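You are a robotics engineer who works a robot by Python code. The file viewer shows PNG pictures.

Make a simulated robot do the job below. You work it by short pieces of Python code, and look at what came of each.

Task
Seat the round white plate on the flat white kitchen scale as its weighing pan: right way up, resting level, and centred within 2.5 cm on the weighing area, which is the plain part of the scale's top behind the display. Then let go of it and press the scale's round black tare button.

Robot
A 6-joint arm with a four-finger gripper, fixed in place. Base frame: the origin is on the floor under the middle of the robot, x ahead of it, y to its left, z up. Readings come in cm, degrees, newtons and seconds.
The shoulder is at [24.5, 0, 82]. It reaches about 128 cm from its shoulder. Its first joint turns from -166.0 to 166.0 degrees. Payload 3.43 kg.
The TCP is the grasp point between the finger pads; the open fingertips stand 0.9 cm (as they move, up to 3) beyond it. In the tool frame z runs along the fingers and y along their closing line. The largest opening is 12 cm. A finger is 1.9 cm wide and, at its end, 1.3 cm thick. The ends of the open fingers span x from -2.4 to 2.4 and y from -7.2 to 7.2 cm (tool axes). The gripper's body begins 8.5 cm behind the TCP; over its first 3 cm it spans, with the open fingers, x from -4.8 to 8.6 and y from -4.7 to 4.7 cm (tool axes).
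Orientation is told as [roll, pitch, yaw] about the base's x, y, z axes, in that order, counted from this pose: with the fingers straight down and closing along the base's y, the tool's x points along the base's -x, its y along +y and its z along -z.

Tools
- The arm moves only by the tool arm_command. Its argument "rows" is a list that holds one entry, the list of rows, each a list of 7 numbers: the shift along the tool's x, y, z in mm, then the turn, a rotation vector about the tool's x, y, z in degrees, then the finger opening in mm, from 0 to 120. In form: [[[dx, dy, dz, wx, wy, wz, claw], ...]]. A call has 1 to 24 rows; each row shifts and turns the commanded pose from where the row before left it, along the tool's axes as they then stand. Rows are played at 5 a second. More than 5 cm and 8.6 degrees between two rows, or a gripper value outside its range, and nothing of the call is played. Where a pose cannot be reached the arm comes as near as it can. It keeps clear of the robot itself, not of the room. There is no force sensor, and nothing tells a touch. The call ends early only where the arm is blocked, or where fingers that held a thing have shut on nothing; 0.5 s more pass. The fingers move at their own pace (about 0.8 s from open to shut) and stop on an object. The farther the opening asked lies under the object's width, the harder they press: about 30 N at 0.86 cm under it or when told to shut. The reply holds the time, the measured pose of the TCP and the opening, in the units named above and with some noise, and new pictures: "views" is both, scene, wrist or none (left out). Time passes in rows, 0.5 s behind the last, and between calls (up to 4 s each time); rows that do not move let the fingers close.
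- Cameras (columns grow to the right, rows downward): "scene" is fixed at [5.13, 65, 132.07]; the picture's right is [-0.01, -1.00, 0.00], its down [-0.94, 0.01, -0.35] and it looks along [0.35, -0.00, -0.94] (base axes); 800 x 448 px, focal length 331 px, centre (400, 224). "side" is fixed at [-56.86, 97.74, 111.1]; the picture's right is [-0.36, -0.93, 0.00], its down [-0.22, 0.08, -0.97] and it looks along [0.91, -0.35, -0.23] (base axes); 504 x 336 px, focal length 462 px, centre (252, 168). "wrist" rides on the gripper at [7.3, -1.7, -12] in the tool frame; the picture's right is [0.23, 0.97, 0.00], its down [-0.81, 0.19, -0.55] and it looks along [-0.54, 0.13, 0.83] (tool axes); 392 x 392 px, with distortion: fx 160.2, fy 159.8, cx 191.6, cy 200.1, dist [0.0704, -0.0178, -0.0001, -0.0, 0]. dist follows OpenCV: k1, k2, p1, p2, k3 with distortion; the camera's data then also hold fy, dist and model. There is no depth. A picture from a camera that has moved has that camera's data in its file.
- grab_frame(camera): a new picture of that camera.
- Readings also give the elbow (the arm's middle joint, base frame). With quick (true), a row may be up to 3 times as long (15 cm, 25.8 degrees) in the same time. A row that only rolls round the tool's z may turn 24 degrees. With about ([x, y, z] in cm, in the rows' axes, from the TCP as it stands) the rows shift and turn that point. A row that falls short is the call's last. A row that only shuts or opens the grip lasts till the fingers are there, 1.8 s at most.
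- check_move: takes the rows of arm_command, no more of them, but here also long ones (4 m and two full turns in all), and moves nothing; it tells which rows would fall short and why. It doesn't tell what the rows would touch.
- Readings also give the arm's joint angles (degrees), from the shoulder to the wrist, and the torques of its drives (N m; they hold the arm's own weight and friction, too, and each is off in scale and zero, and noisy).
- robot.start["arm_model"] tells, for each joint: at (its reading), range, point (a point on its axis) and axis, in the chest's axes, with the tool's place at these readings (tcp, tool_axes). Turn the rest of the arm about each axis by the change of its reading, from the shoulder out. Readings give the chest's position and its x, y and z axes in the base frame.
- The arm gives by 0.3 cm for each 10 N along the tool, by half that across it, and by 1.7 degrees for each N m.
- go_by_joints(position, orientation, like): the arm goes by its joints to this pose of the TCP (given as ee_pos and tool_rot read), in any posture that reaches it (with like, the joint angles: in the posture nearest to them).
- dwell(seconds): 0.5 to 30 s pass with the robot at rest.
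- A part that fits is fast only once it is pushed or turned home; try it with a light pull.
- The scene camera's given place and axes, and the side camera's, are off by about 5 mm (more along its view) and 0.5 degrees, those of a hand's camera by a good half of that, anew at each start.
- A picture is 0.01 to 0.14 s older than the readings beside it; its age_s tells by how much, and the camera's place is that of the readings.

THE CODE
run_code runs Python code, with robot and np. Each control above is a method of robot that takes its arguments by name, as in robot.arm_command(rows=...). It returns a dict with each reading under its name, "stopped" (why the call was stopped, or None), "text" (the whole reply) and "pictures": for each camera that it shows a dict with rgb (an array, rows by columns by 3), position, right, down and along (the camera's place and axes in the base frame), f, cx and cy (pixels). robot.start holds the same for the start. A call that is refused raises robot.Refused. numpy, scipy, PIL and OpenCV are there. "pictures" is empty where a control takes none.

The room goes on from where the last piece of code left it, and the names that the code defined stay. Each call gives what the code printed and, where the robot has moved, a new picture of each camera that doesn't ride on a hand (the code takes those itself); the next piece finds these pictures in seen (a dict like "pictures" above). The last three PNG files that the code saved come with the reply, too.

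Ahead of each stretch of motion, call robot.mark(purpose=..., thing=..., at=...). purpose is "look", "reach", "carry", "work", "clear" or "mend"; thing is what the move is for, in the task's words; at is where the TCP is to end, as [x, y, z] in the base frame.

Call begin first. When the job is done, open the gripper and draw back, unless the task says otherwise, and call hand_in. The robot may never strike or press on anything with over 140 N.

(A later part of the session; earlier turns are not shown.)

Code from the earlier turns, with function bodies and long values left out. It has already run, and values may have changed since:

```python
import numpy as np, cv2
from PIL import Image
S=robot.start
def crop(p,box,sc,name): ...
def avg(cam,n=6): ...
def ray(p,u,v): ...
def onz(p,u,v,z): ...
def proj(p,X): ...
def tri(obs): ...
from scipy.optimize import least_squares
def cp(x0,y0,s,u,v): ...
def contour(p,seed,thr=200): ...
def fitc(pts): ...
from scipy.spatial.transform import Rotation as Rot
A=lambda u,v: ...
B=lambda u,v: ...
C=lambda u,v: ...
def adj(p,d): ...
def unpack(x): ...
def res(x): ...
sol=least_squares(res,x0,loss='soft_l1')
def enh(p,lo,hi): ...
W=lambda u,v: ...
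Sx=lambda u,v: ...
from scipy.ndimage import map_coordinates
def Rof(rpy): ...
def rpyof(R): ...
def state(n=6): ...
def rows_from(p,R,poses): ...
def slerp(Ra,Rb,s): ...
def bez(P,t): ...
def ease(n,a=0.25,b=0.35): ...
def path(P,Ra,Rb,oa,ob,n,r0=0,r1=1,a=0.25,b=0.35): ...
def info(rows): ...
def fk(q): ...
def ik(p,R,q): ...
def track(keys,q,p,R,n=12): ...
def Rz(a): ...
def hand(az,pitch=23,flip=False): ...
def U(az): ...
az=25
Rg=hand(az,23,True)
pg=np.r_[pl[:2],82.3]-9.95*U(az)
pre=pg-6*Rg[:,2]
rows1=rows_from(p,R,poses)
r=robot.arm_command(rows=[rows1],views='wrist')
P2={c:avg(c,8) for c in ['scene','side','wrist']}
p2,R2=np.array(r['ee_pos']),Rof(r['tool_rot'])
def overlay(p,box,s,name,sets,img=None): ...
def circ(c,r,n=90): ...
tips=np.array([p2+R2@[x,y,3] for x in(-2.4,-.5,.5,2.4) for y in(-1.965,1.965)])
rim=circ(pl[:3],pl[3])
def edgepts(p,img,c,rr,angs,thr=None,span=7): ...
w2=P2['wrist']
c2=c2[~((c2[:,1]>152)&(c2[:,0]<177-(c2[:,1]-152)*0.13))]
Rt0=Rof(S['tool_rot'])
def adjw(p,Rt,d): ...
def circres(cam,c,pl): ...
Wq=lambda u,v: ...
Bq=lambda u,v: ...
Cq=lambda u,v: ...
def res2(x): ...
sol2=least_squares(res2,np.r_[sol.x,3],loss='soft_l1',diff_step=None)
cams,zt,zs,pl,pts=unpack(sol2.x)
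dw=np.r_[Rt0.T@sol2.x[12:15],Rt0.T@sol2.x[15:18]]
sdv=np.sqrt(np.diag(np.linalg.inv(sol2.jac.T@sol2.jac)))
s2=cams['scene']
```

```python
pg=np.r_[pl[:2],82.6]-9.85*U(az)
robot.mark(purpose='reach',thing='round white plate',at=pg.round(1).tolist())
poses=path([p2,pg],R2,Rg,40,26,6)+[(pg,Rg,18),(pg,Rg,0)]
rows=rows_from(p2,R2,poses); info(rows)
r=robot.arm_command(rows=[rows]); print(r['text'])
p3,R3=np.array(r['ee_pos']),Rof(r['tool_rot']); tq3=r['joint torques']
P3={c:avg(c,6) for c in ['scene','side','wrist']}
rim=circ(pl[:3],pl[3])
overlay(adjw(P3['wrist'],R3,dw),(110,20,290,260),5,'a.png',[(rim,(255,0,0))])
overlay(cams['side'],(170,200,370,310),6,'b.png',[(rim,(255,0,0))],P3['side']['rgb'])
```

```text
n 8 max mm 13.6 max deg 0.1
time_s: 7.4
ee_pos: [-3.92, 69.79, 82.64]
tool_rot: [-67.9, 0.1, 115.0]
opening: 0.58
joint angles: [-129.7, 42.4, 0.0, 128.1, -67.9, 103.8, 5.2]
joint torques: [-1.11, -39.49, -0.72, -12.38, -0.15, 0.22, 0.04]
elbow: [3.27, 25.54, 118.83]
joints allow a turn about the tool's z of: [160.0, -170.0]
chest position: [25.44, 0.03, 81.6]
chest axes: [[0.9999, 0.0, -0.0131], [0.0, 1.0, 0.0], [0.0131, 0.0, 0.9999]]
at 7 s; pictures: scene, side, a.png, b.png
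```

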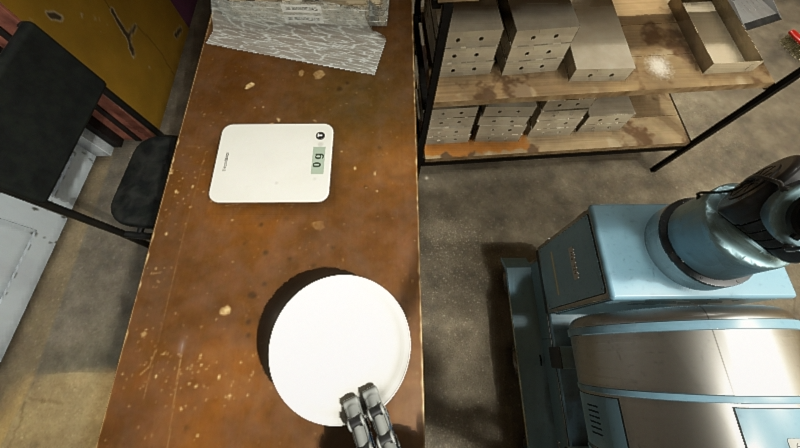

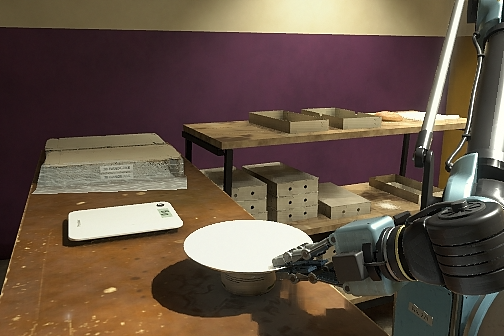

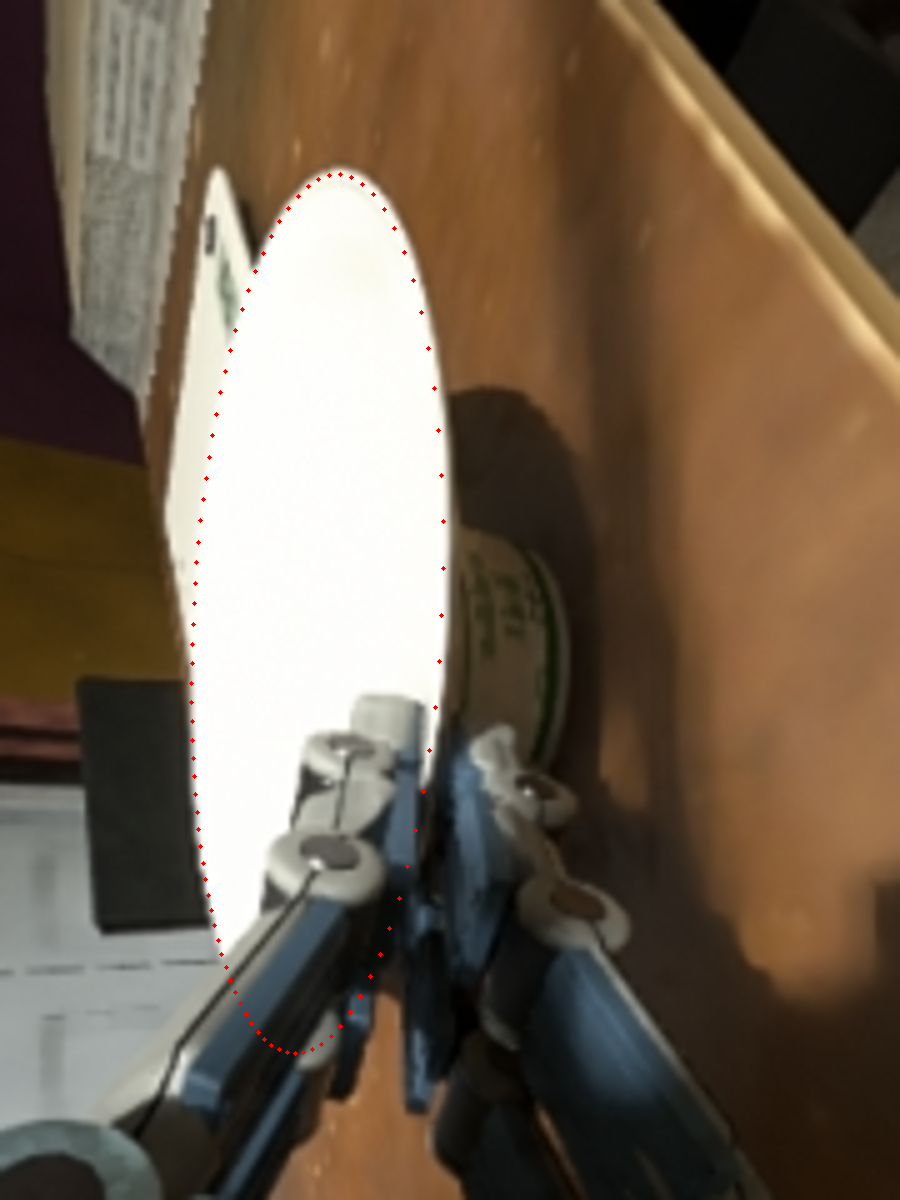

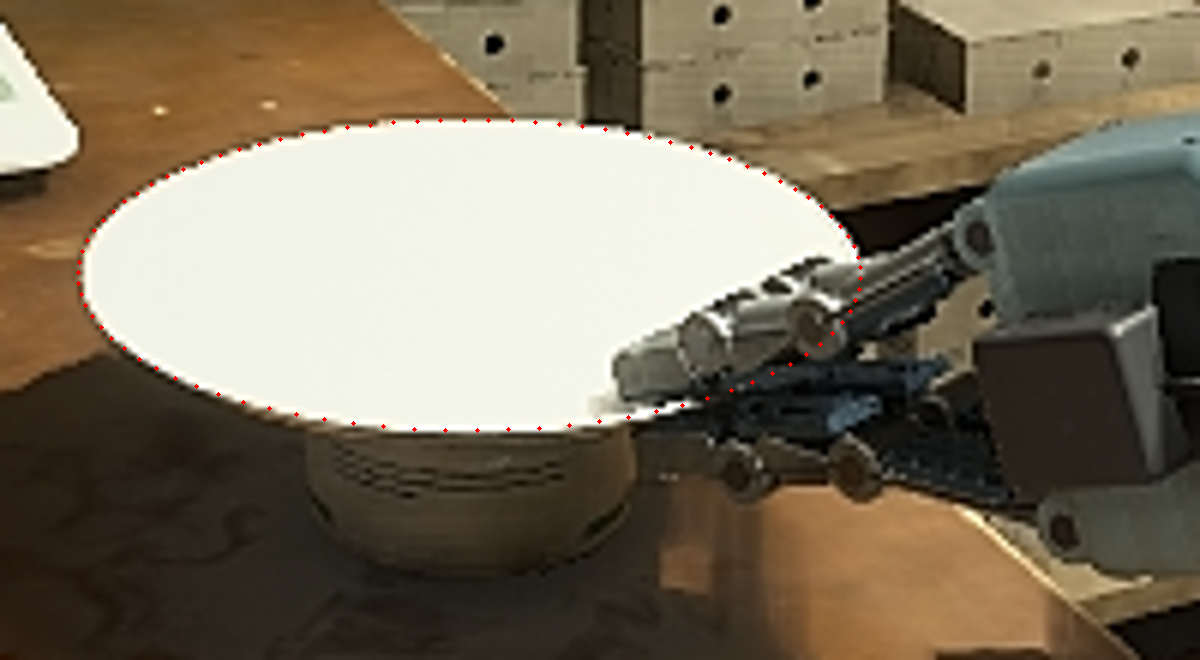

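```python
robot.mark(purpose='carry',thing='round white plate',at=[26.8,91.3,79.6])
poses=path([pg,pg+[0,0,4],pg+[1.2,1.0,6]],Rg,Rg,0,0,7,a=0.45,b=0.35)
rows=rows_from(pg,Rg,poses); info(rows)
r=robot.arm_command(rows=[rows]); print(r['text'])
p4,R4=np.array(r['ee_pos']),Rof(r['tool_rot'])
P4={c:avg(c,6) for c in ['scene','side','wrist']}
rim=circ(pl[:3]+p4-p3,pl[3])
overlay(adjw(P4['wrist'],R4,dw),(110,20,290,260),5,'a.png',[(rim,(255,0,0))])
overlay(cams['side'],(160,160,370,310),6,'b.png',[(rim,(255,0,0))],P4['side']['rgb'])
```

```text
n 7 max mm 14.9 max deg 0.0
time_s: 9.4
ee_pos: [-2.64, 70.75, 88.5]
tool_rot: [-67.1, 0.0, 115.1]
opening: 0.58
joint angles: [-128.6, 38.3, 0.0, 122.1, -67.3, 102.6, 4.9]
joint torques: [1.0, -42.31, -1.13, -17.7, -2.5, 0.49, 0.09]
elbow: [5.17, 24.24, 120.83]
joints allow a turn about the tool's z of: [160.0, -170.0]
chest position: [25.44, 0.05, 81.6]
chest axes: [[0.9999, 0.0, -0.013], [0.0, 1.0, -0.0002], [0.013, 0.0002, 0.9999]]
at 9 s; pictures: scene, side, a.png, b.png
```

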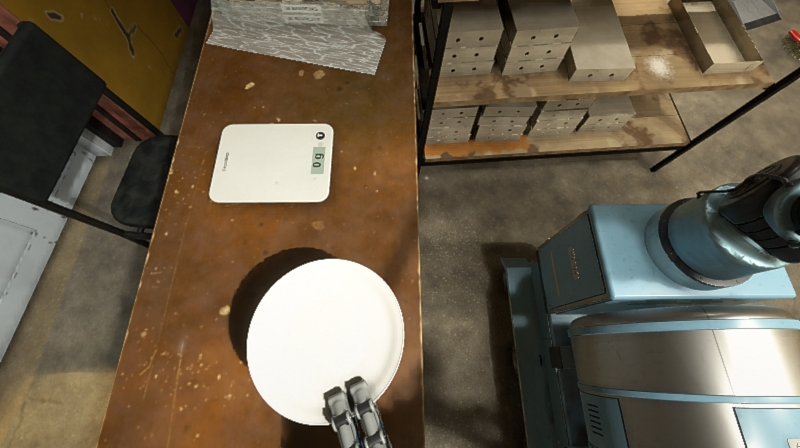

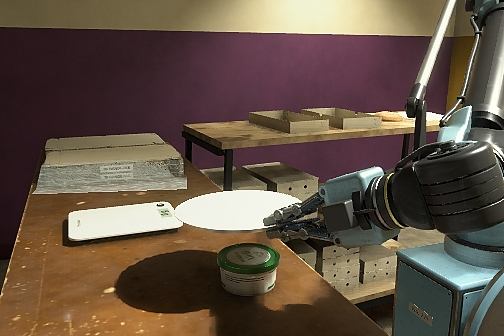

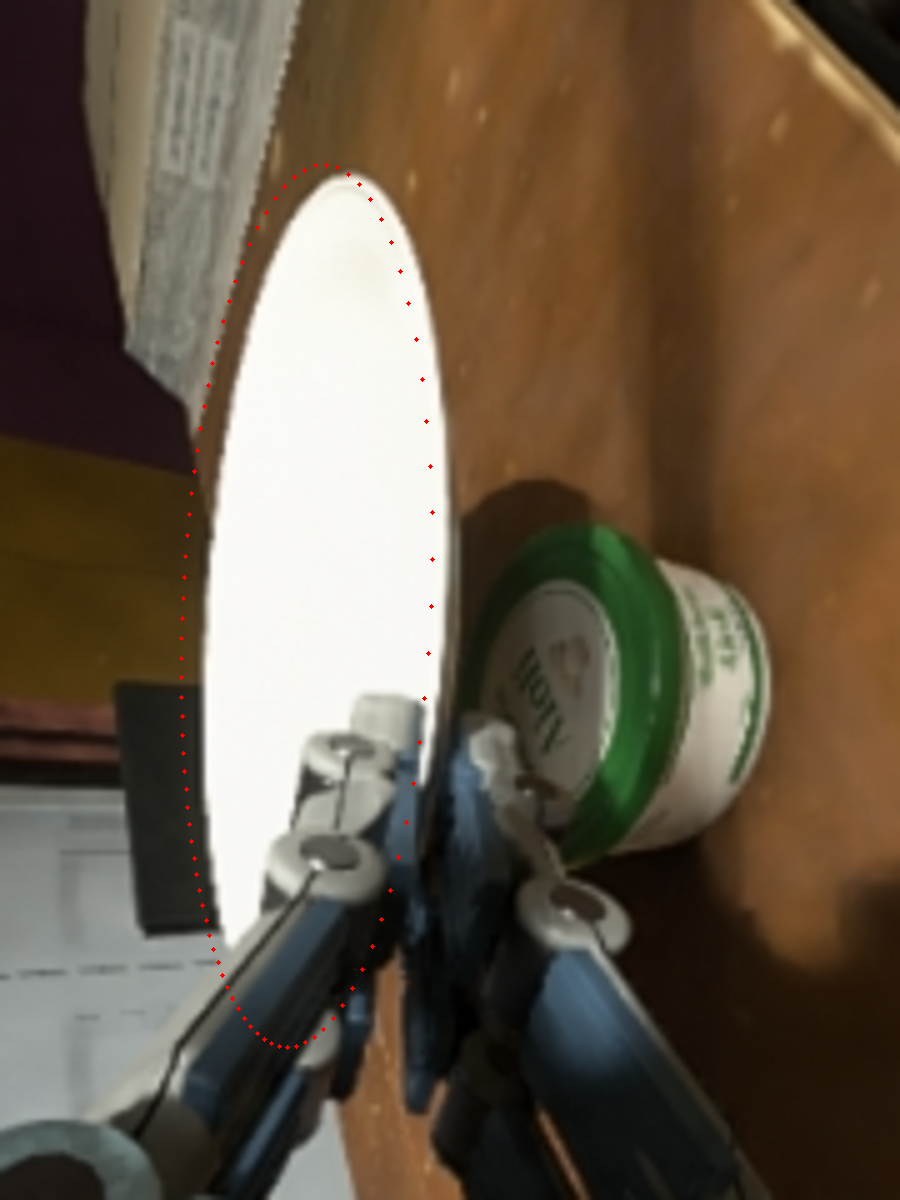

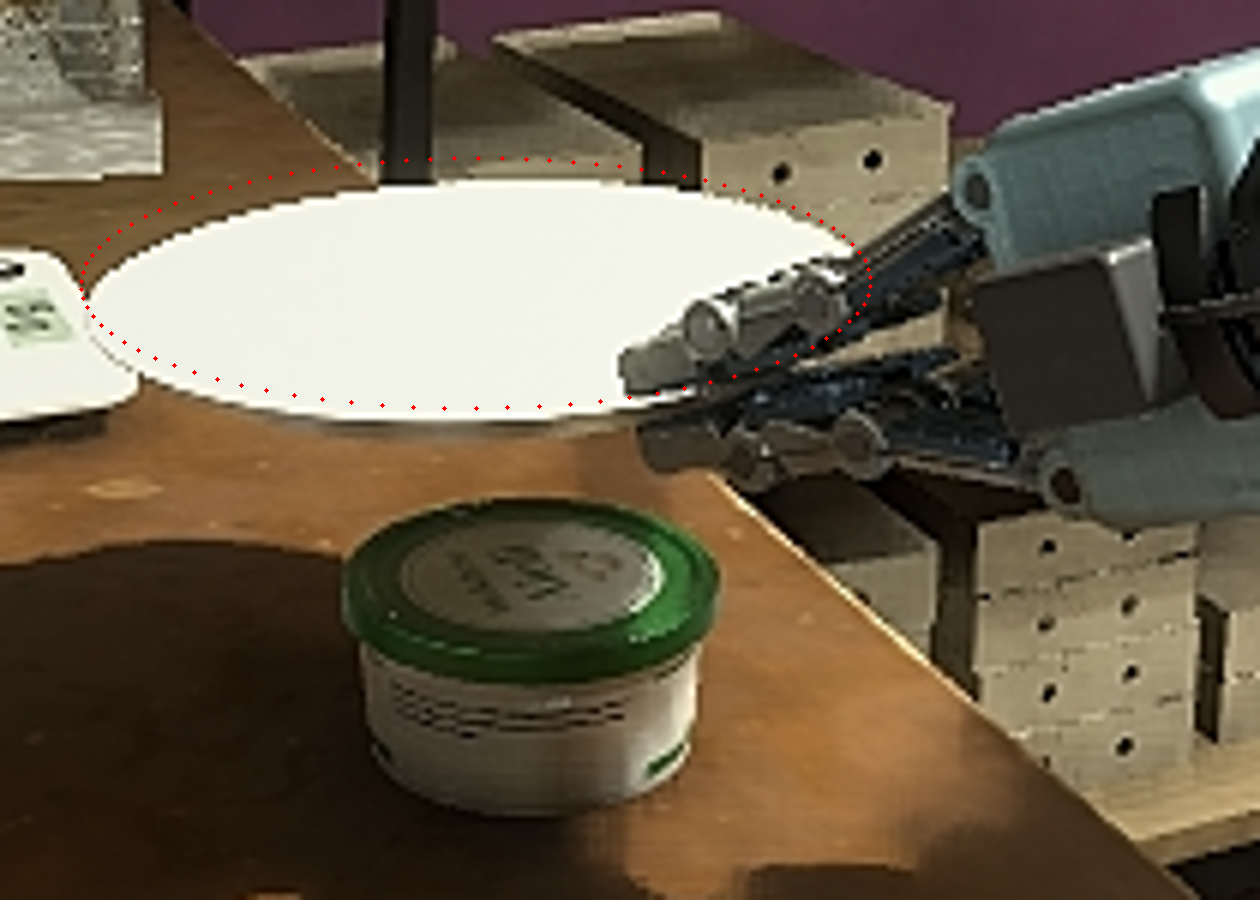

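```python
def circ3(c,t,r,n=720):
    Q=Rot.from_rotvec(np.radians([t[0],t[1],0])).as_matrix(); return np.array(c)+circ([0,0,0],r,n)@Q.T
def cres(cam,c,X):
    E=proj(cam,X); T=np.roll(E,-1,0)-np.roll(E,1,0); T/=np.linalg.norm(T,axis=1,keepdims=True)
    k=np.argmin(((c[:,None]-E[None])**2).sum(2),1); d=c-E[k]; return d[:,0]*T[k,1]-d[:,1]*T[k,0]
def fitplate(P,Rt,c0,use=('scene','side','wrist')):
    cc={'scene':cams['scene'],'side':cams['side'],'wrist':adjw(P['wrist'],Rt,dw)}
    E={k:edgepts(cc[k],P[k]['rgb'],c0,pl[3],np.arange(0,360,3)) for k in use}
    E={k:v for k,v in E.items() if len(v)}
    f=lambda x:np.concatenate([cres(cc[k],E[k],circ3(x[:3],x[3:5],pl[3])) for k in E])
    s=least_squares(f,np.r_[c0,0.1,0.1],loss='soft_l1',f_scale=0.5); s=least_squares(f,s.x,loss='cauchy',f_scale=0.4)
    print({k:len(v) for k,v in E.items()},'med res',np.median(abs(s.fun)).round(2),'centre',s.x[:3].round(2),'tilt about x,y',s.x[3:].round(1))
    return s.x,cc
x4,cc=fitplate(P4,R4,pl[:3]+p4-p3-[0,0,0.4])
Q4=Rot.from_rotvec(np.radians([x4[3],x4[4],0])).as_matrix()
c_t=R4.T@(x4[:3]-p4); n_t=R4.T@Q4[:,2]; print(c_t,n_t,np.degrees(np.arctan2(-n_t[2],-n_t[1])))
print('label', tri([(cams['side'],*cp(160,160,6,533,573)),(cc['wrist'],*cp(110,20,5,540,703))]))
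print('logo', tri([(cams['side'],*cp(160,160,6,595,565)),(cc['wrist'],*cp(110,20,5,568,660))]))
sets=[(circ([pl[0],pl[1],80.8],4.6),(255,0,0)),(circ([pl[0],pl[1],80.8],3.3),(255,255,0)),(circ([pl[0],pl[1],zt],3.95),(0,255,255)),(circ3(x4[:3],x4[3:],pl[3],90),(255,0,255)),(circ3(x4[:3]-2*Q4[:,2],x4[3:],5.4,60),(0,0,255))]
overlay(cc['wrist'],(170,100,280,220),9,'a.png',sets)
overlay(cams['side'],(180,205,320,305),9,'b.png',sets,P4['side']['rgb'])
```

```text
{'scene': 96, 'side': 74, 'wrist': 79} med res 0.13 centre [ 5.99 74.82 88.19] tilt about x,y [-0.9  1.7]
[-0.02176611 -3.42433769  8.91015417] [-0.00259754 -0.93353614 -0.35847388] 21.00657555428679
label (array([ 4.94867146, 73.84618277, 80.57094554]), [array([-0. ,  0.1]), array([-0., -0.])])
logo (array([ 4.94905514, 72.14809331, 80.58893371]), [array([-0.2, -0.3]), array([0.4, 0.1])])
at 9 s; pictures: a.png, b.png
```

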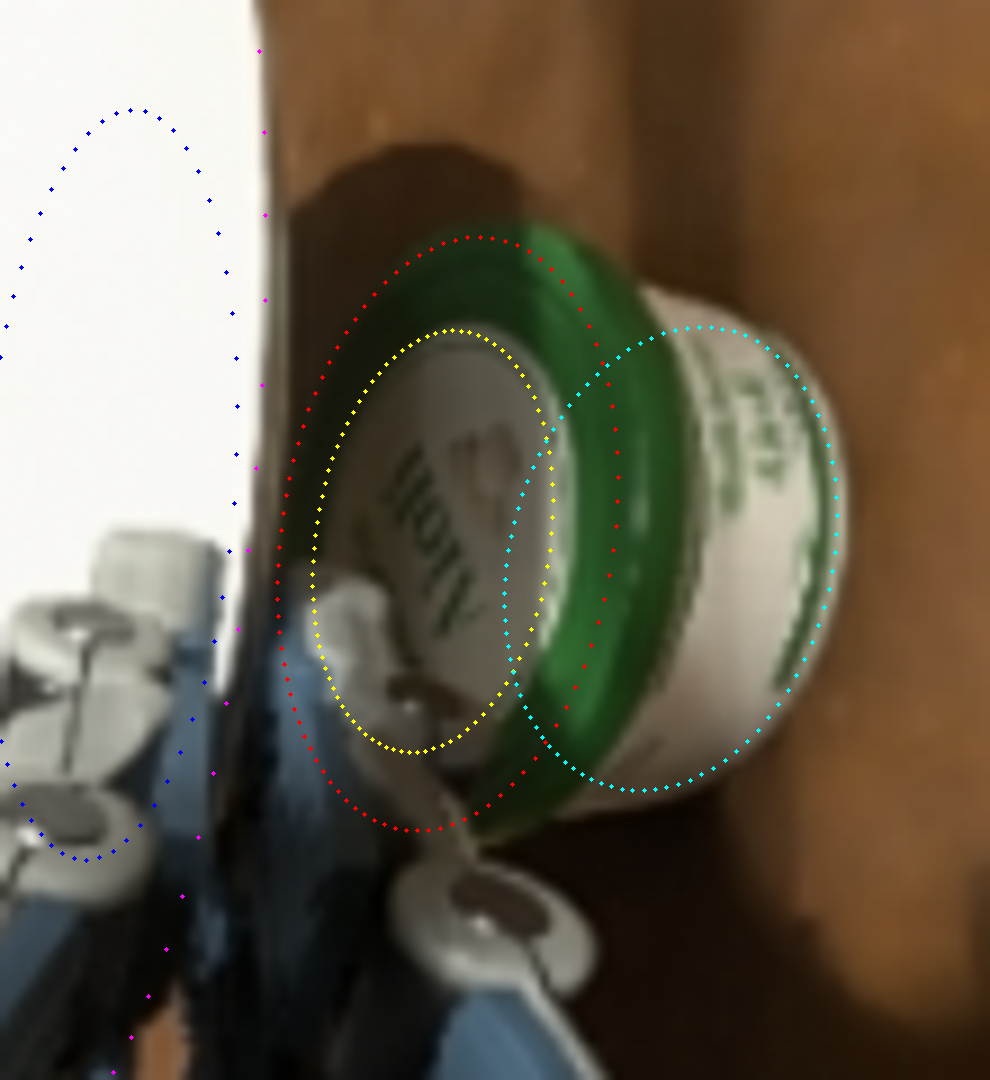

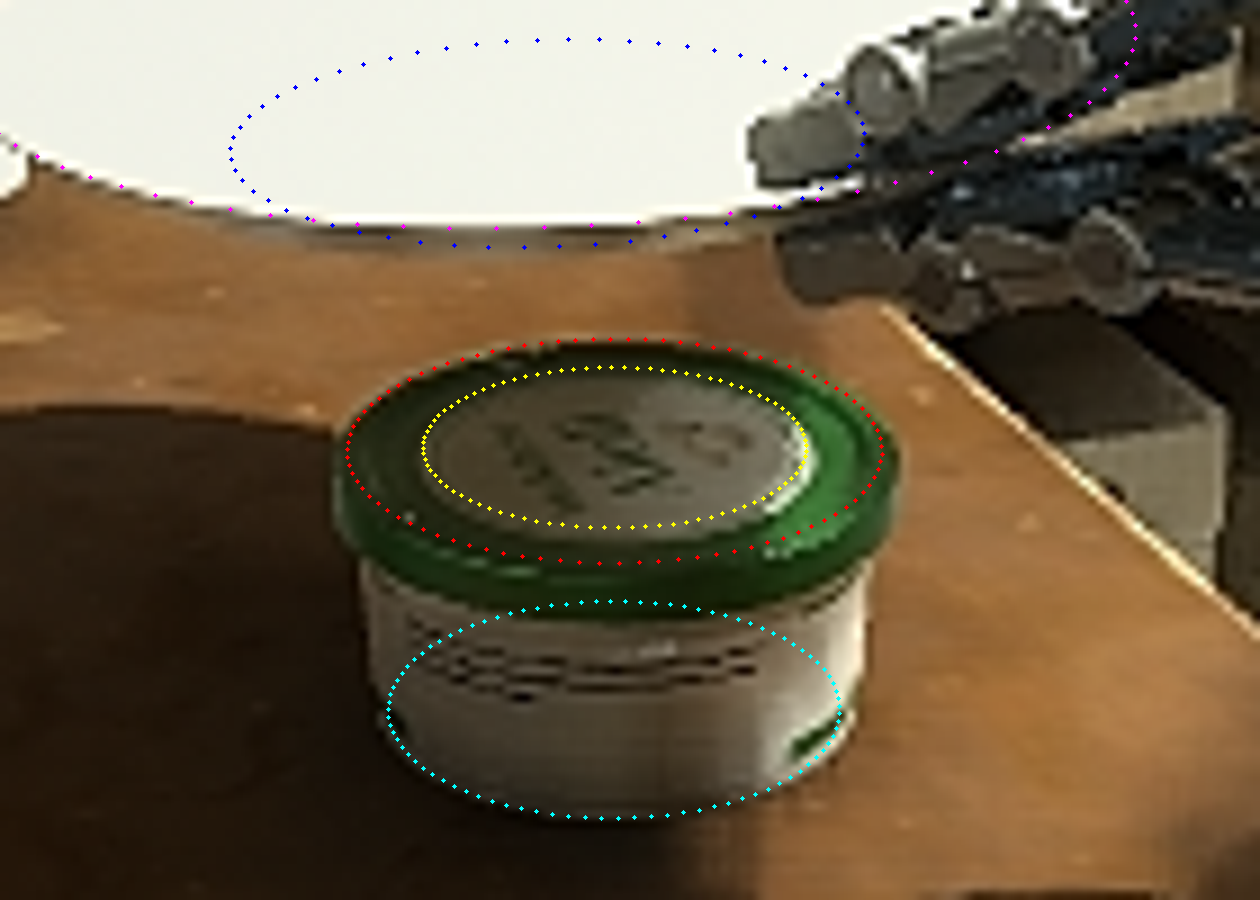

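```python
Rp=hand(0,21.2,True); goal=np.array([36.35,91.0,zs+2.05]); pp=goal-Rp@c_t; print(pp)
hov=pp+[0,0,1.5]
poses=path([p4,p4+[8,9,1.5],hov+[-2,-1,9],hov],R4,Rp,0,0,17,r1=0.85,a=0.3,b=0.45)
rows=rows_from(p4,R4,poses); info(rows)
ck=robot.check_move(rows=[rows])['text']; print(ck)
assert 'every row' in ck
robot.mark(purpose='carry',thing='round white plate',at=pp.round(1).tolist())
r=robot.arm_command(rows=[rows]); print(r['text'])
p5,R5=np.array(r['ee_pos']),Rof(r['tool_rot'])
P5={c:avg(c,6) for c in ['scene','side','wrist']}
x5,cc=fitplate(P5,R5,p5+R5@c_t); print('pred',p5+R5@c_t)
t=np.linspace(0,1,30)[:,None]; K=np.array([[29.1,78.05,zs],[46.25,78.05,zs],[46.27,100,zs],[29.15,100,zs]])
outl=np.vstack([K[i]+t*(K[(i+1)%4]-K[i]) for i in range(4)])
sets=[(circ3(x5[:3],x5[3:],pl[3],90),(255,0,0)),(outl,(0,255,255))]
overlay(cc['wrist'],(110,20,290,260),5,'a.png',sets)
overlay(cams['side'],(40,160,240,280),6,'b.png',sets,P5['side']['rgb'])
overlay(cams['scene'],(180,105,360,265),6,'c.png',sets,P5['scene']['rgb'])
```

```text
[26.80452655 90.97823389 79.79160533]
n 17 max mm 36.4 max deg 2.8
every row is in reach
time_s: 13.3
ee_pos: [26.99, 90.86, 81.28]
tool_rot: [-68.7, -0.3, 89.8]
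opening: 0.58
joint angles: [-103.2, 59.1, 0.0, 113.1, -69.0, 102.4, 5.1]
joint torques: [-0.34, -52.67, -1.17, -19.15, -2.54, 0.42, 0.08]
elbow: [14.7, 41.66, 107.33]
joints allow a turn about the tool's z of: [160.0, -170.0]
chest position: [25.45, 0.05, 81.6]
chest axes: [[0.9999, 0.0, -0.0132], [0.0, 1.0, -0.0002], [0.0132, 0.0002, 0.9999]]
{'scene': 69, 'side': 38, 'wrist': 39} med res 0.21 centre [36.59 90.71 81.38] tilt about x,y [-0.5  0.9]
pred [36.53542602 90.84868788 81.23391552]
at 13 s; pictures: scene, side, a.png, b.png, c.png
```

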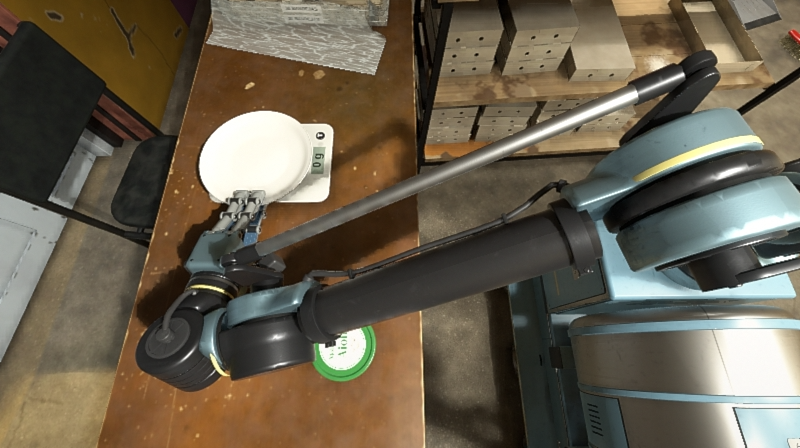

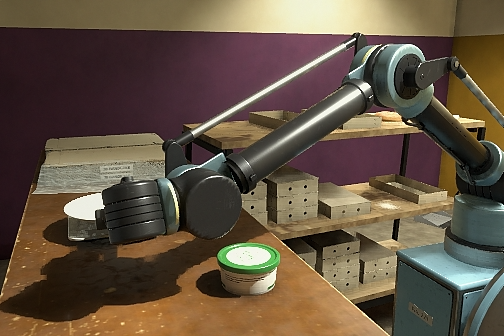

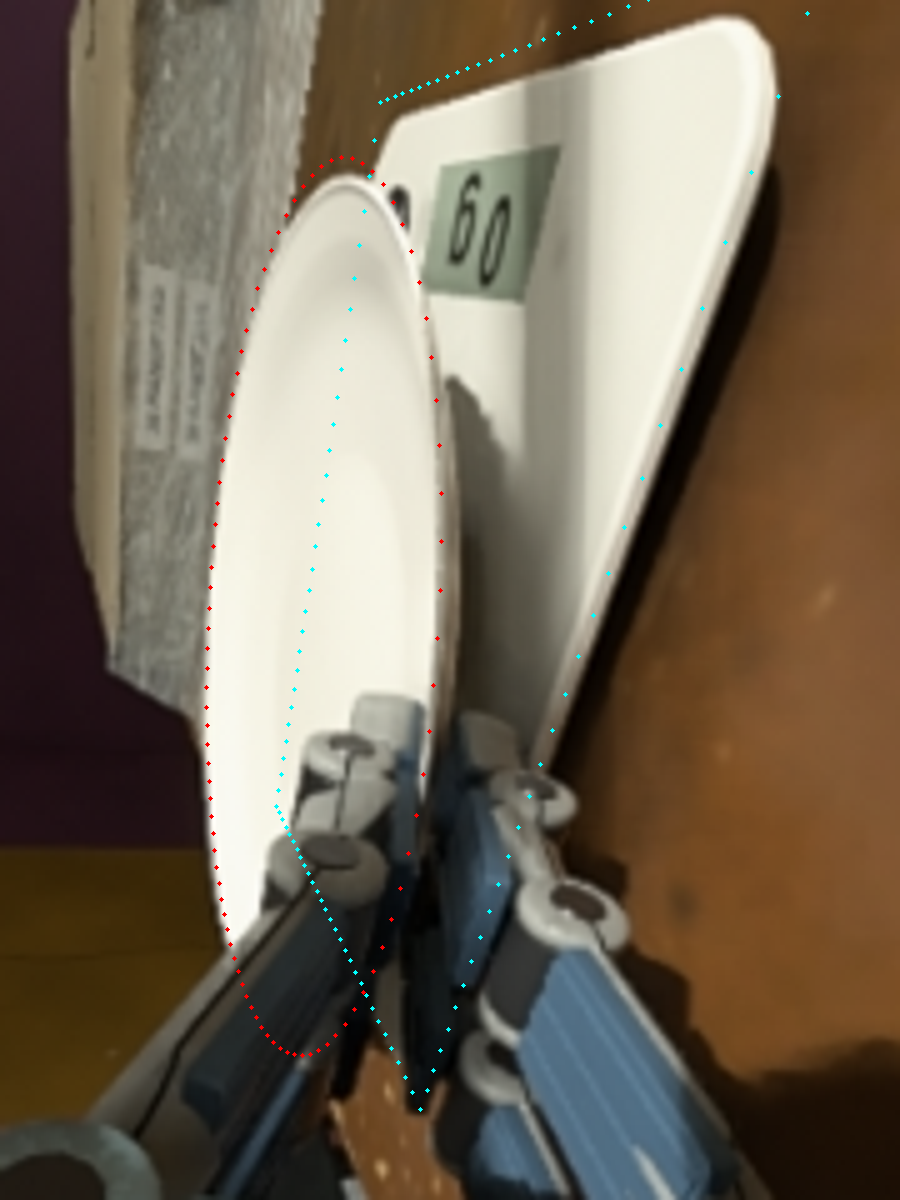

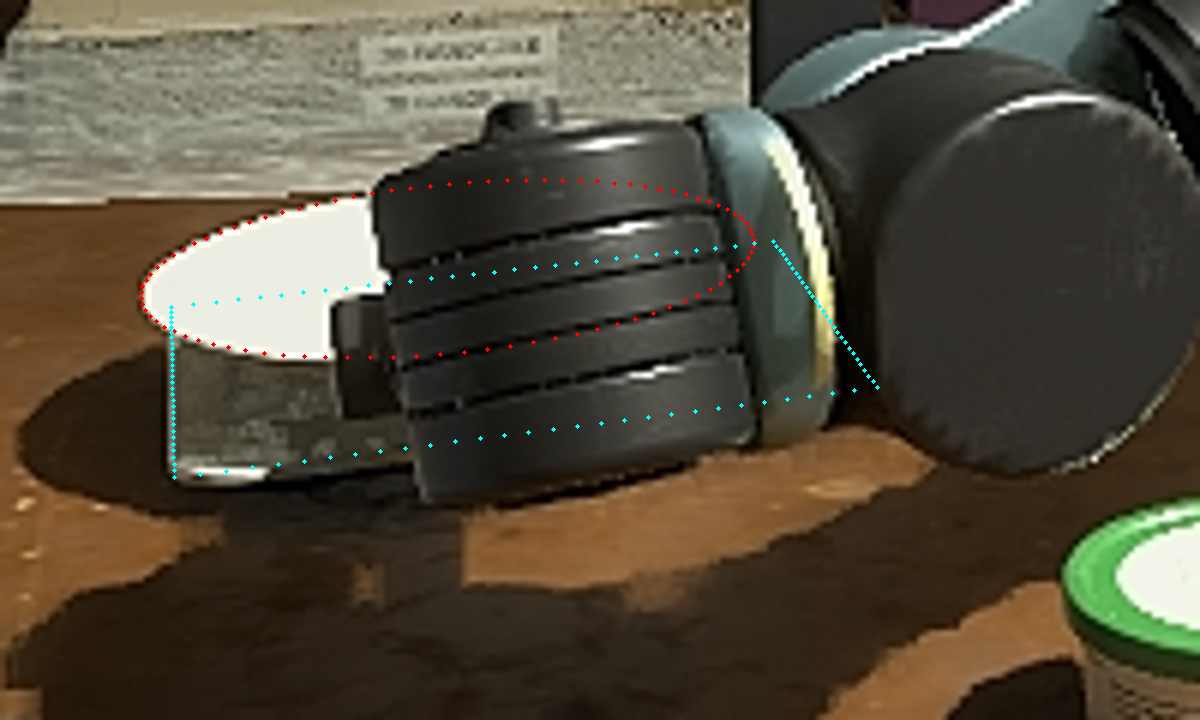

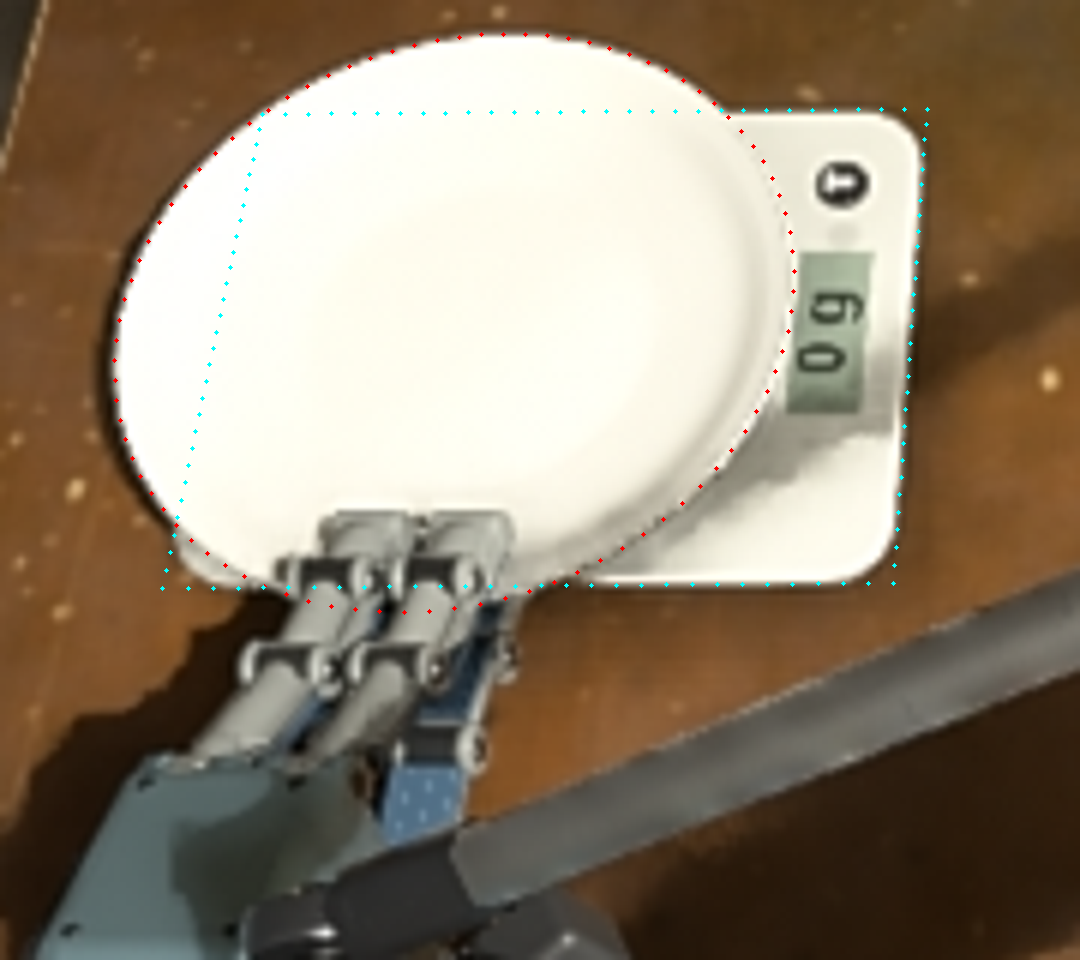

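```python
Wq=lambda u,v:cp(110,20,5,u,v); Cq=lambda u,v:cp(180,105,6,u,v)
for w_,s_ in [((441,166),(874,254)),((560,144),(861,413)),((524,303),(786,413))]:
    print(onz(cc['wrist'],*Wq(*w_),zs).round(2),onz(cams['scene'],*Cq(*s_),zs).round(2),tri([(cc['wrist'],*Wq(*w_)),(cams['scene'],*Cq(*s_))]))
for w_ in [(742,170),(650,430),(560,690),(762,175),(668,435),(574,700),(500,85),(650,37)]: print(w_,onz(cc['wrist'],*Wq(*w_),zs).round(2),onz(cc['wrist'],*Wq(*w_),zs-0.4).round(2))
# finger outline in tool frame on the plane x=2.4
def ontool(cam,uv,p,R,x):
    d=R.T@ray(cam,*uv)[0]; o=R.T@(cam['position']-p); return o+d*(x-o[0])/d[0]
for w_ in [(460,712),(490,715),(512,730),(518,750),(578,805),(420,700),(357,697)]:
    q=ontool(cc['wrist'],Wq(*w_),p5,R5,2.35); print(w_,q.round(2),(pp+Rp@q).round(2))
for s_ in [(777,238),(790,290),(810,303),(870,298),(950,333)]:
    q=ontool(cams['side'],cp(180,205,9,*s_),p4,R4,-2.35); print(s_,q.round(2),(pp+Rp@q).round(2))
```

```text
[[40.88 79.62 77.71]] [[40.68 79.42 77.71]] (array([40.74959321, 79.53456099, 77.70233811]), [array([ 0.7, -0.9]), array([-0.5, -0.3])])
[[35.05 79.62 77.71]] [[34.91 79.44 77.71]] (array([34.98938982, 79.53986667, 77.67981524]), [array([ 0.9, -1.1]), array([-0.5, -0.3])])
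[[34.92 81.97 77.71]] [[34.93 81.77 77.71]] (array([35.03744899, 81.88736231, 77.60229634]), [array([ 0.6, -0.8]), array([-0.4, -0.2])])
(742, 170) [[29.33 80.29 77.71]] [[29.87 80.16 77.31]]
(650, 430) [[29.35 83.44 77.71]] [[29.9  83.44 77.31]]
(560, 690) [[29.34 87.89 77.71]] [[29.89 88.07 77.31]]
(762, 175) [[28.85 80.37 77.71]] [[29.38 80.24 77.31]]
(668, 435) [[28.85 83.45 77.71]] [[29.37 83.45 77.31]]
(574, 700) [[28.8  87.87 77.71]] [[29.33 88.06 77.31]]
(500, 85) [[38.39 78.5  77.71]] [[39.32 78.3  77.31]]
(650, 37) [[32.86 78.52 77.71]] [[33.56 78.32 77.31]]
(460, 712) [2.35 0.53 2.75] [29.17 88.63 78.3 ]
(490, 715) [2.35 1.15 2.97] [29.16 88.63 77.64]
(512, 730) [2.35 1.54 2.41] [28.5  88.63 77.48]
(518, 750) [2.35 1.55 1.45] [27.6  88.63 77.83]
(578, 805) [ 2.35  2.35 -0.39] [25.59 88.63 77.75]
(420, 700) [ 2.35 -0.26  2.9 ] [29.6  88.63 78.98]
(357, 697) [ 2.35 -1.46  2.26] [29.44 88.63 80.33]
(777, 238) [-2.35  0.55  2.58] [29.01 93.33 78.35]
(790, 290) [-2.35  1.37  2.62] [28.75 93.33 77.56]
(810, 303) [-2.35  1.62  2.28] [28.34 93.33 77.45]
(870, 298) [-2.35  1.7   1.  ] [27.12 93.33 77.84]
(950, 333) [-2.35  2.41 -0.4 ] [25.56 93.33 77.69]
at 13 s; pictures: none, as the robot has not moved
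```

```python
pp=np.array([26.8,91.25,79.74])
robot.mark(purpose='carry',thing='round white plate',at=pp.round(1).tolist())
poses=path([p5,pp+[0,0,1.0],pp],R5,Rp,0,0,5,a=0.2,b=0.7)
rows=rows_from(p5,R5,poses); info(rows)
r=robot.arm_command(rows=[rows]); print(r['text'])
p6,R6=np.array(r['ee_pos']),Rof(r['tool_rot'])
P6={c:avg(c,4) for c in ['scene','wrist']}
crop(P6['wrist'],(110,0,290,260),4.5,'a.png'); crop(P6['scene'],(180,105,360,265),6,'c.png')
```

```text
n 5 max mm 5.8 max deg 0.1
time_s: 14.6
ee_pos: [26.52, 91.33, 79.9]
tool_rot: [-69.1, 0.2, 89.9]
opening: 0.58
joint angles: [-103.4, 60.8, 0.0, 113.6, -69.4, 102.9, 4.6]
joint torques: [0.27, -54.38, -0.72, -18.36, -2.7, 0.34, -0.01]
elbow: [14.5, 42.23, 106.09]
joints allow a turn about the tool's z of: [160.0, -170.0]
chest position: [25.45, 0.05, 81.6]
chest axes: [[0.9999, 0.0, -0.0132], [0.0, 1.0, -0.0002], [0.0132, 0.0002, 0.9999]]
at 15 s; pictures: scene, side, a.png, c.png
```

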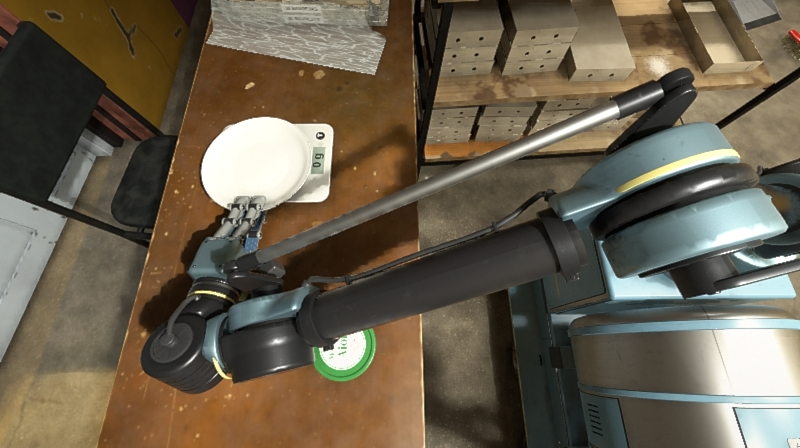

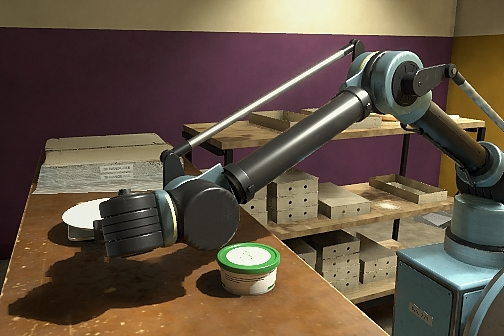

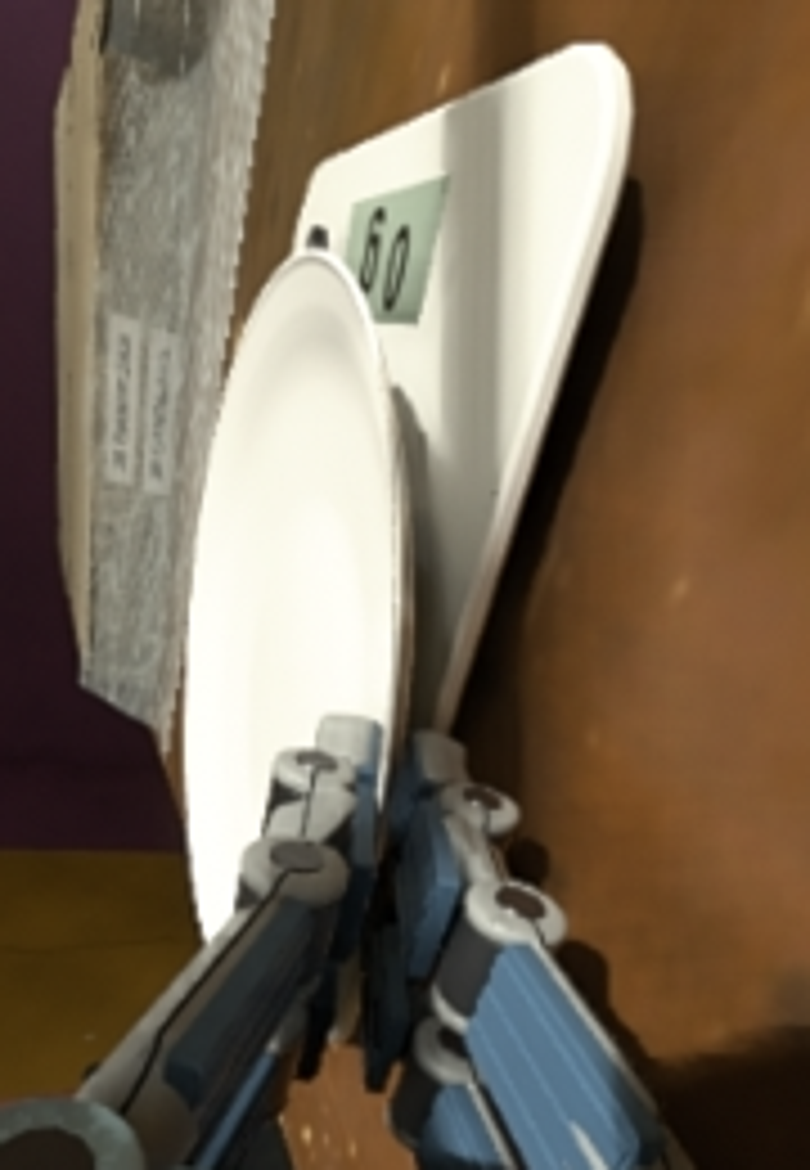

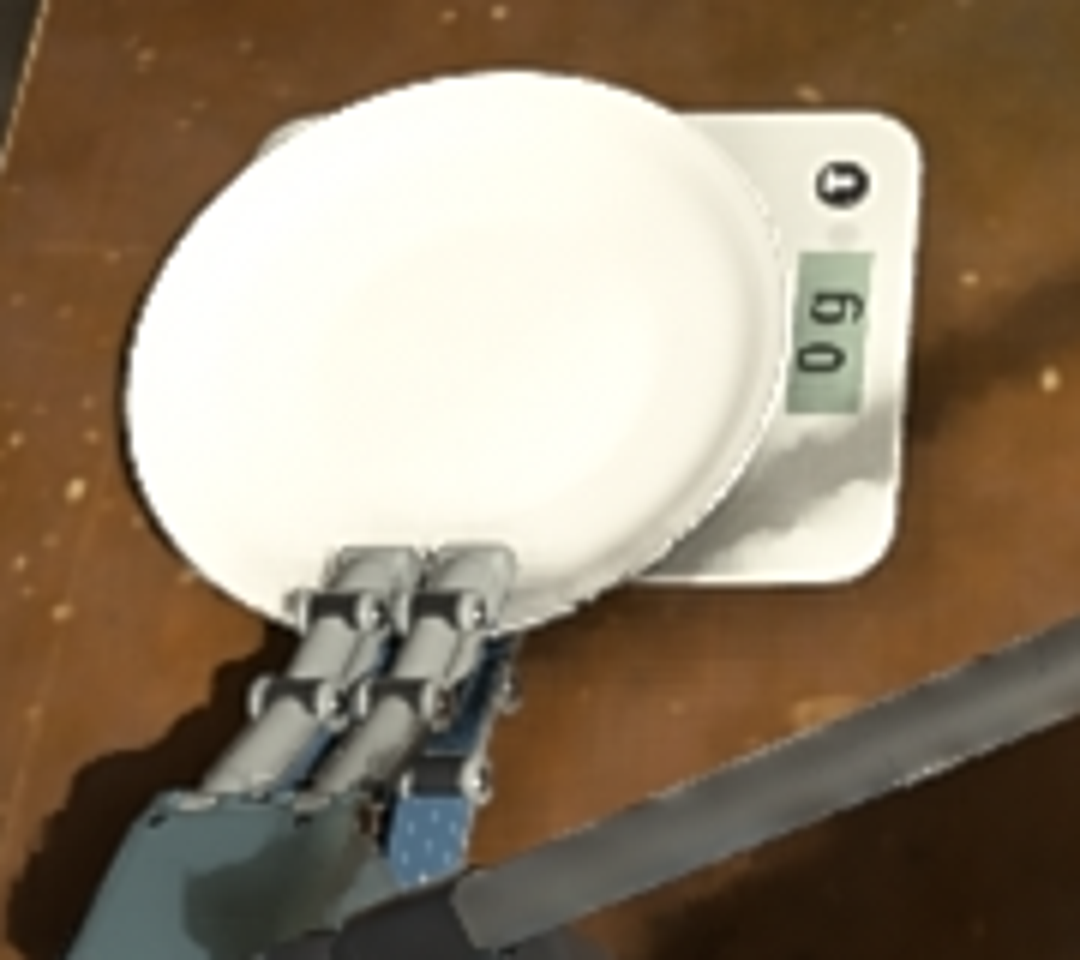

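```python
d=np.array([0.2,-0.05,-0.27])
rows=rows_from(p6,R6,[(p6+d*0.6,R6,0),(p6+d,R6,0)])
r=robot.arm_command(rows=[rows]); print(r['text'])
p7,R7=np.array(r['ee_pos']),Rof(r['tool_rot'])
P7={c:avg(c,4) for c in ['scene','wrist']}
crop(P7['wrist'],(110,0,290,260),4.5,'a.png'); crop(P7['scene'],(180,105,360,265),6,'c.png')
```

```text
time_s: 15.3
ee_pos: [26.8, 91.5, 79.49]
tool_rot: [-69.3, 0.1, 89.8]
opening: 0.58
joint angles: [-103.3, 60.9, 0.0, 113.9, -69.6, 102.7, 4.6]
joint torques: [0.7, -54.06, -1.35, -17.67, -2.33, 0.26, -0.04]
elbow: [14.75, 42.25, 106.33]
joints allow a turn about the tool's z of: [160.0, -170.0]
chest position: [25.45, 0.05, 81.6]
chest axes: [[0.9999, 0.0, -0.0132], [0.0, 1.0, -0.0002], [0.0132, 0.0002, 0.9999]]
at 15 s; pictures: scene, side, a.png, c.png
```

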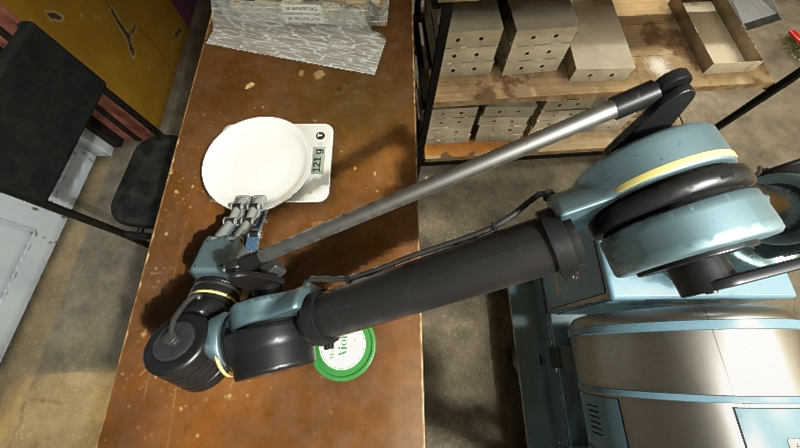

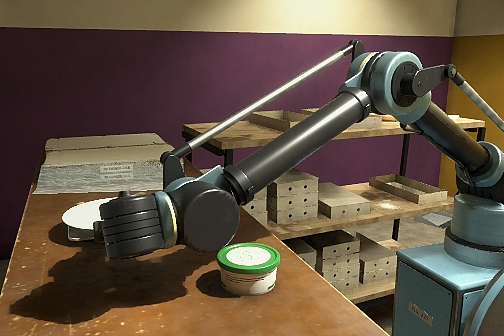

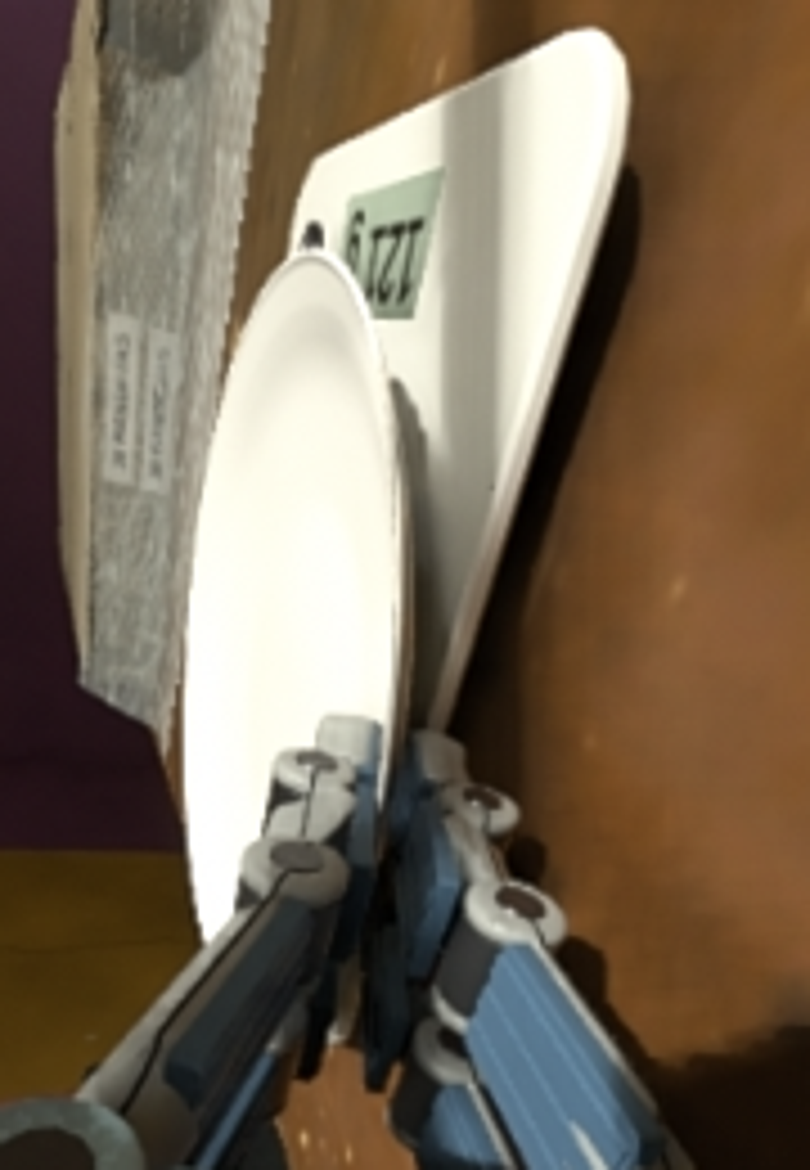

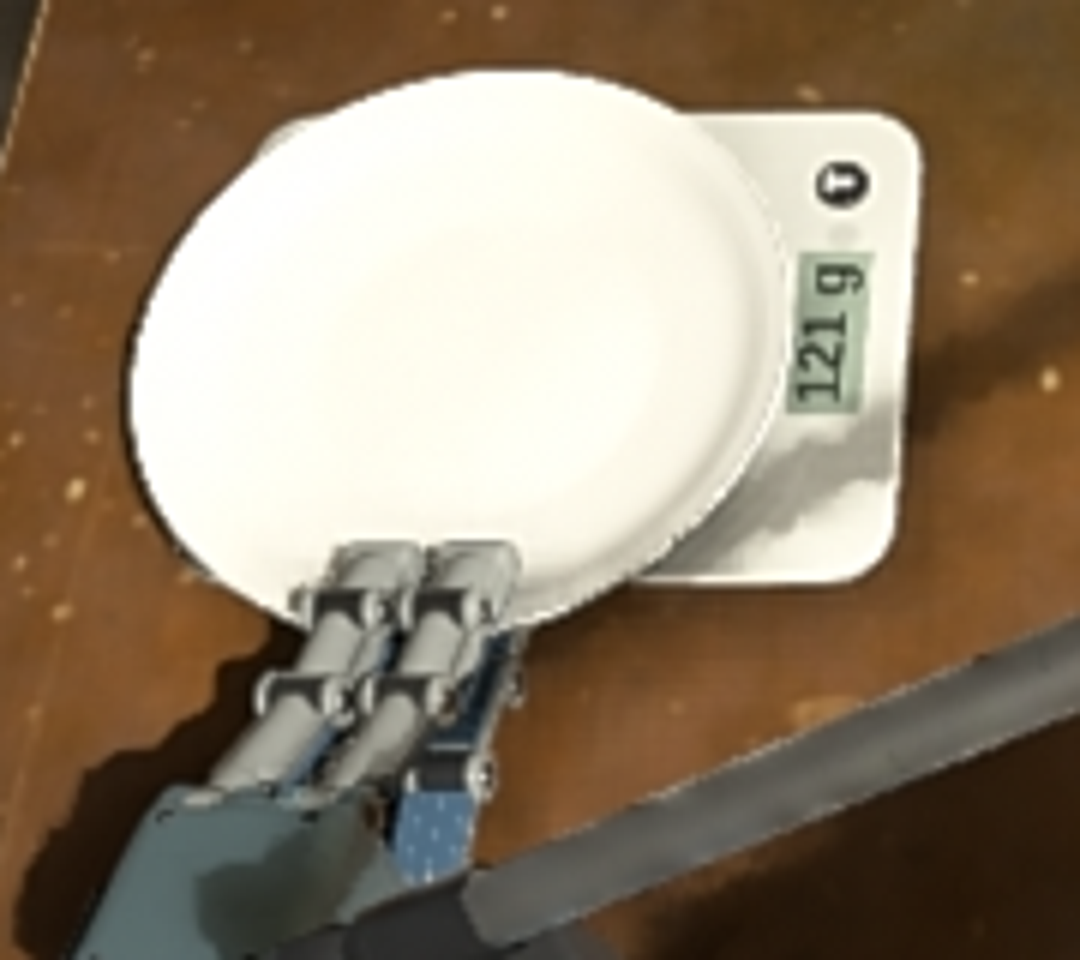

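```python
back=p7-4.8*R7[:,2]+[0,0,0.3]
robot.mark(purpose='clear',thing='round white plate',at=back.round(1).tolist())
z=R7[:,2]
poses=[(p7,R7,13),(p7-0.35*z,R7,18),(p7-1.2*z,R7,22),(p7-2.4*z,R7,22),(p7-3.6*z+[0,0,0.05],R7,22),(p7-4.45*z+[0,0,0.15],R7,22),(back,R7,22)]
rows=rows_from(p7,R7,poses); info(rows)
r=robot.arm_command(rows=[rows]); print(r['text'])
p8,R8=np.array(r['ee_pos']),Rof(r['tool_rot'])
P8={c:avg(c,6) for c in ['scene','side','wrist']}
x8,cc=fitplate(P8,R8,np.array([36.3,91.2,79.65]),use=('scene','side'))
sets=[(circ3(x8[:3],x8[3:],pl[3],90),(255,0,0)),(outl,(0,255,255))]
overlay(cc['wrist'],(110,0,290,260),4.5,'a.png',sets)
overlay(cams['scene'],(180,105,360,265),6,'c.png',sets,P8['scene']['rgb'])
```

```text
n 7 max mm 12.2 max deg 0.0
time_s: 17.6
ee_pos: [22.19, 91.15, 81.77]
tool_rot: [-69.1, 0.0, 89.8]
opening: 2.14
joint angles: [-106.0, 61.2, 0.0, 110.8, -69.1, 105.2, 5.6]
joint torques: [0.33, -53.13, -0.64, -16.93, -1.72, 0.31, 0.08]
elbow: [12.55, 42.12, 106.17]
joints allow a turn about the tool's z of: [160.0, -170.0]
chest position: [25.44, 0.04, 81.6]
chest axes: [[0.9999, 0.0, -0.0131], [0.0, 1.0, -0.0001], [0.0131, 0.0001, 0.9999]]
{'scene': 70, 'side': 47} med res 0.11 centre [36.45 91.11 79.62] tilt about x,y [ 0.4 -0.1]
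at 18 s; pictures: scene, side, a.png, c.png
```

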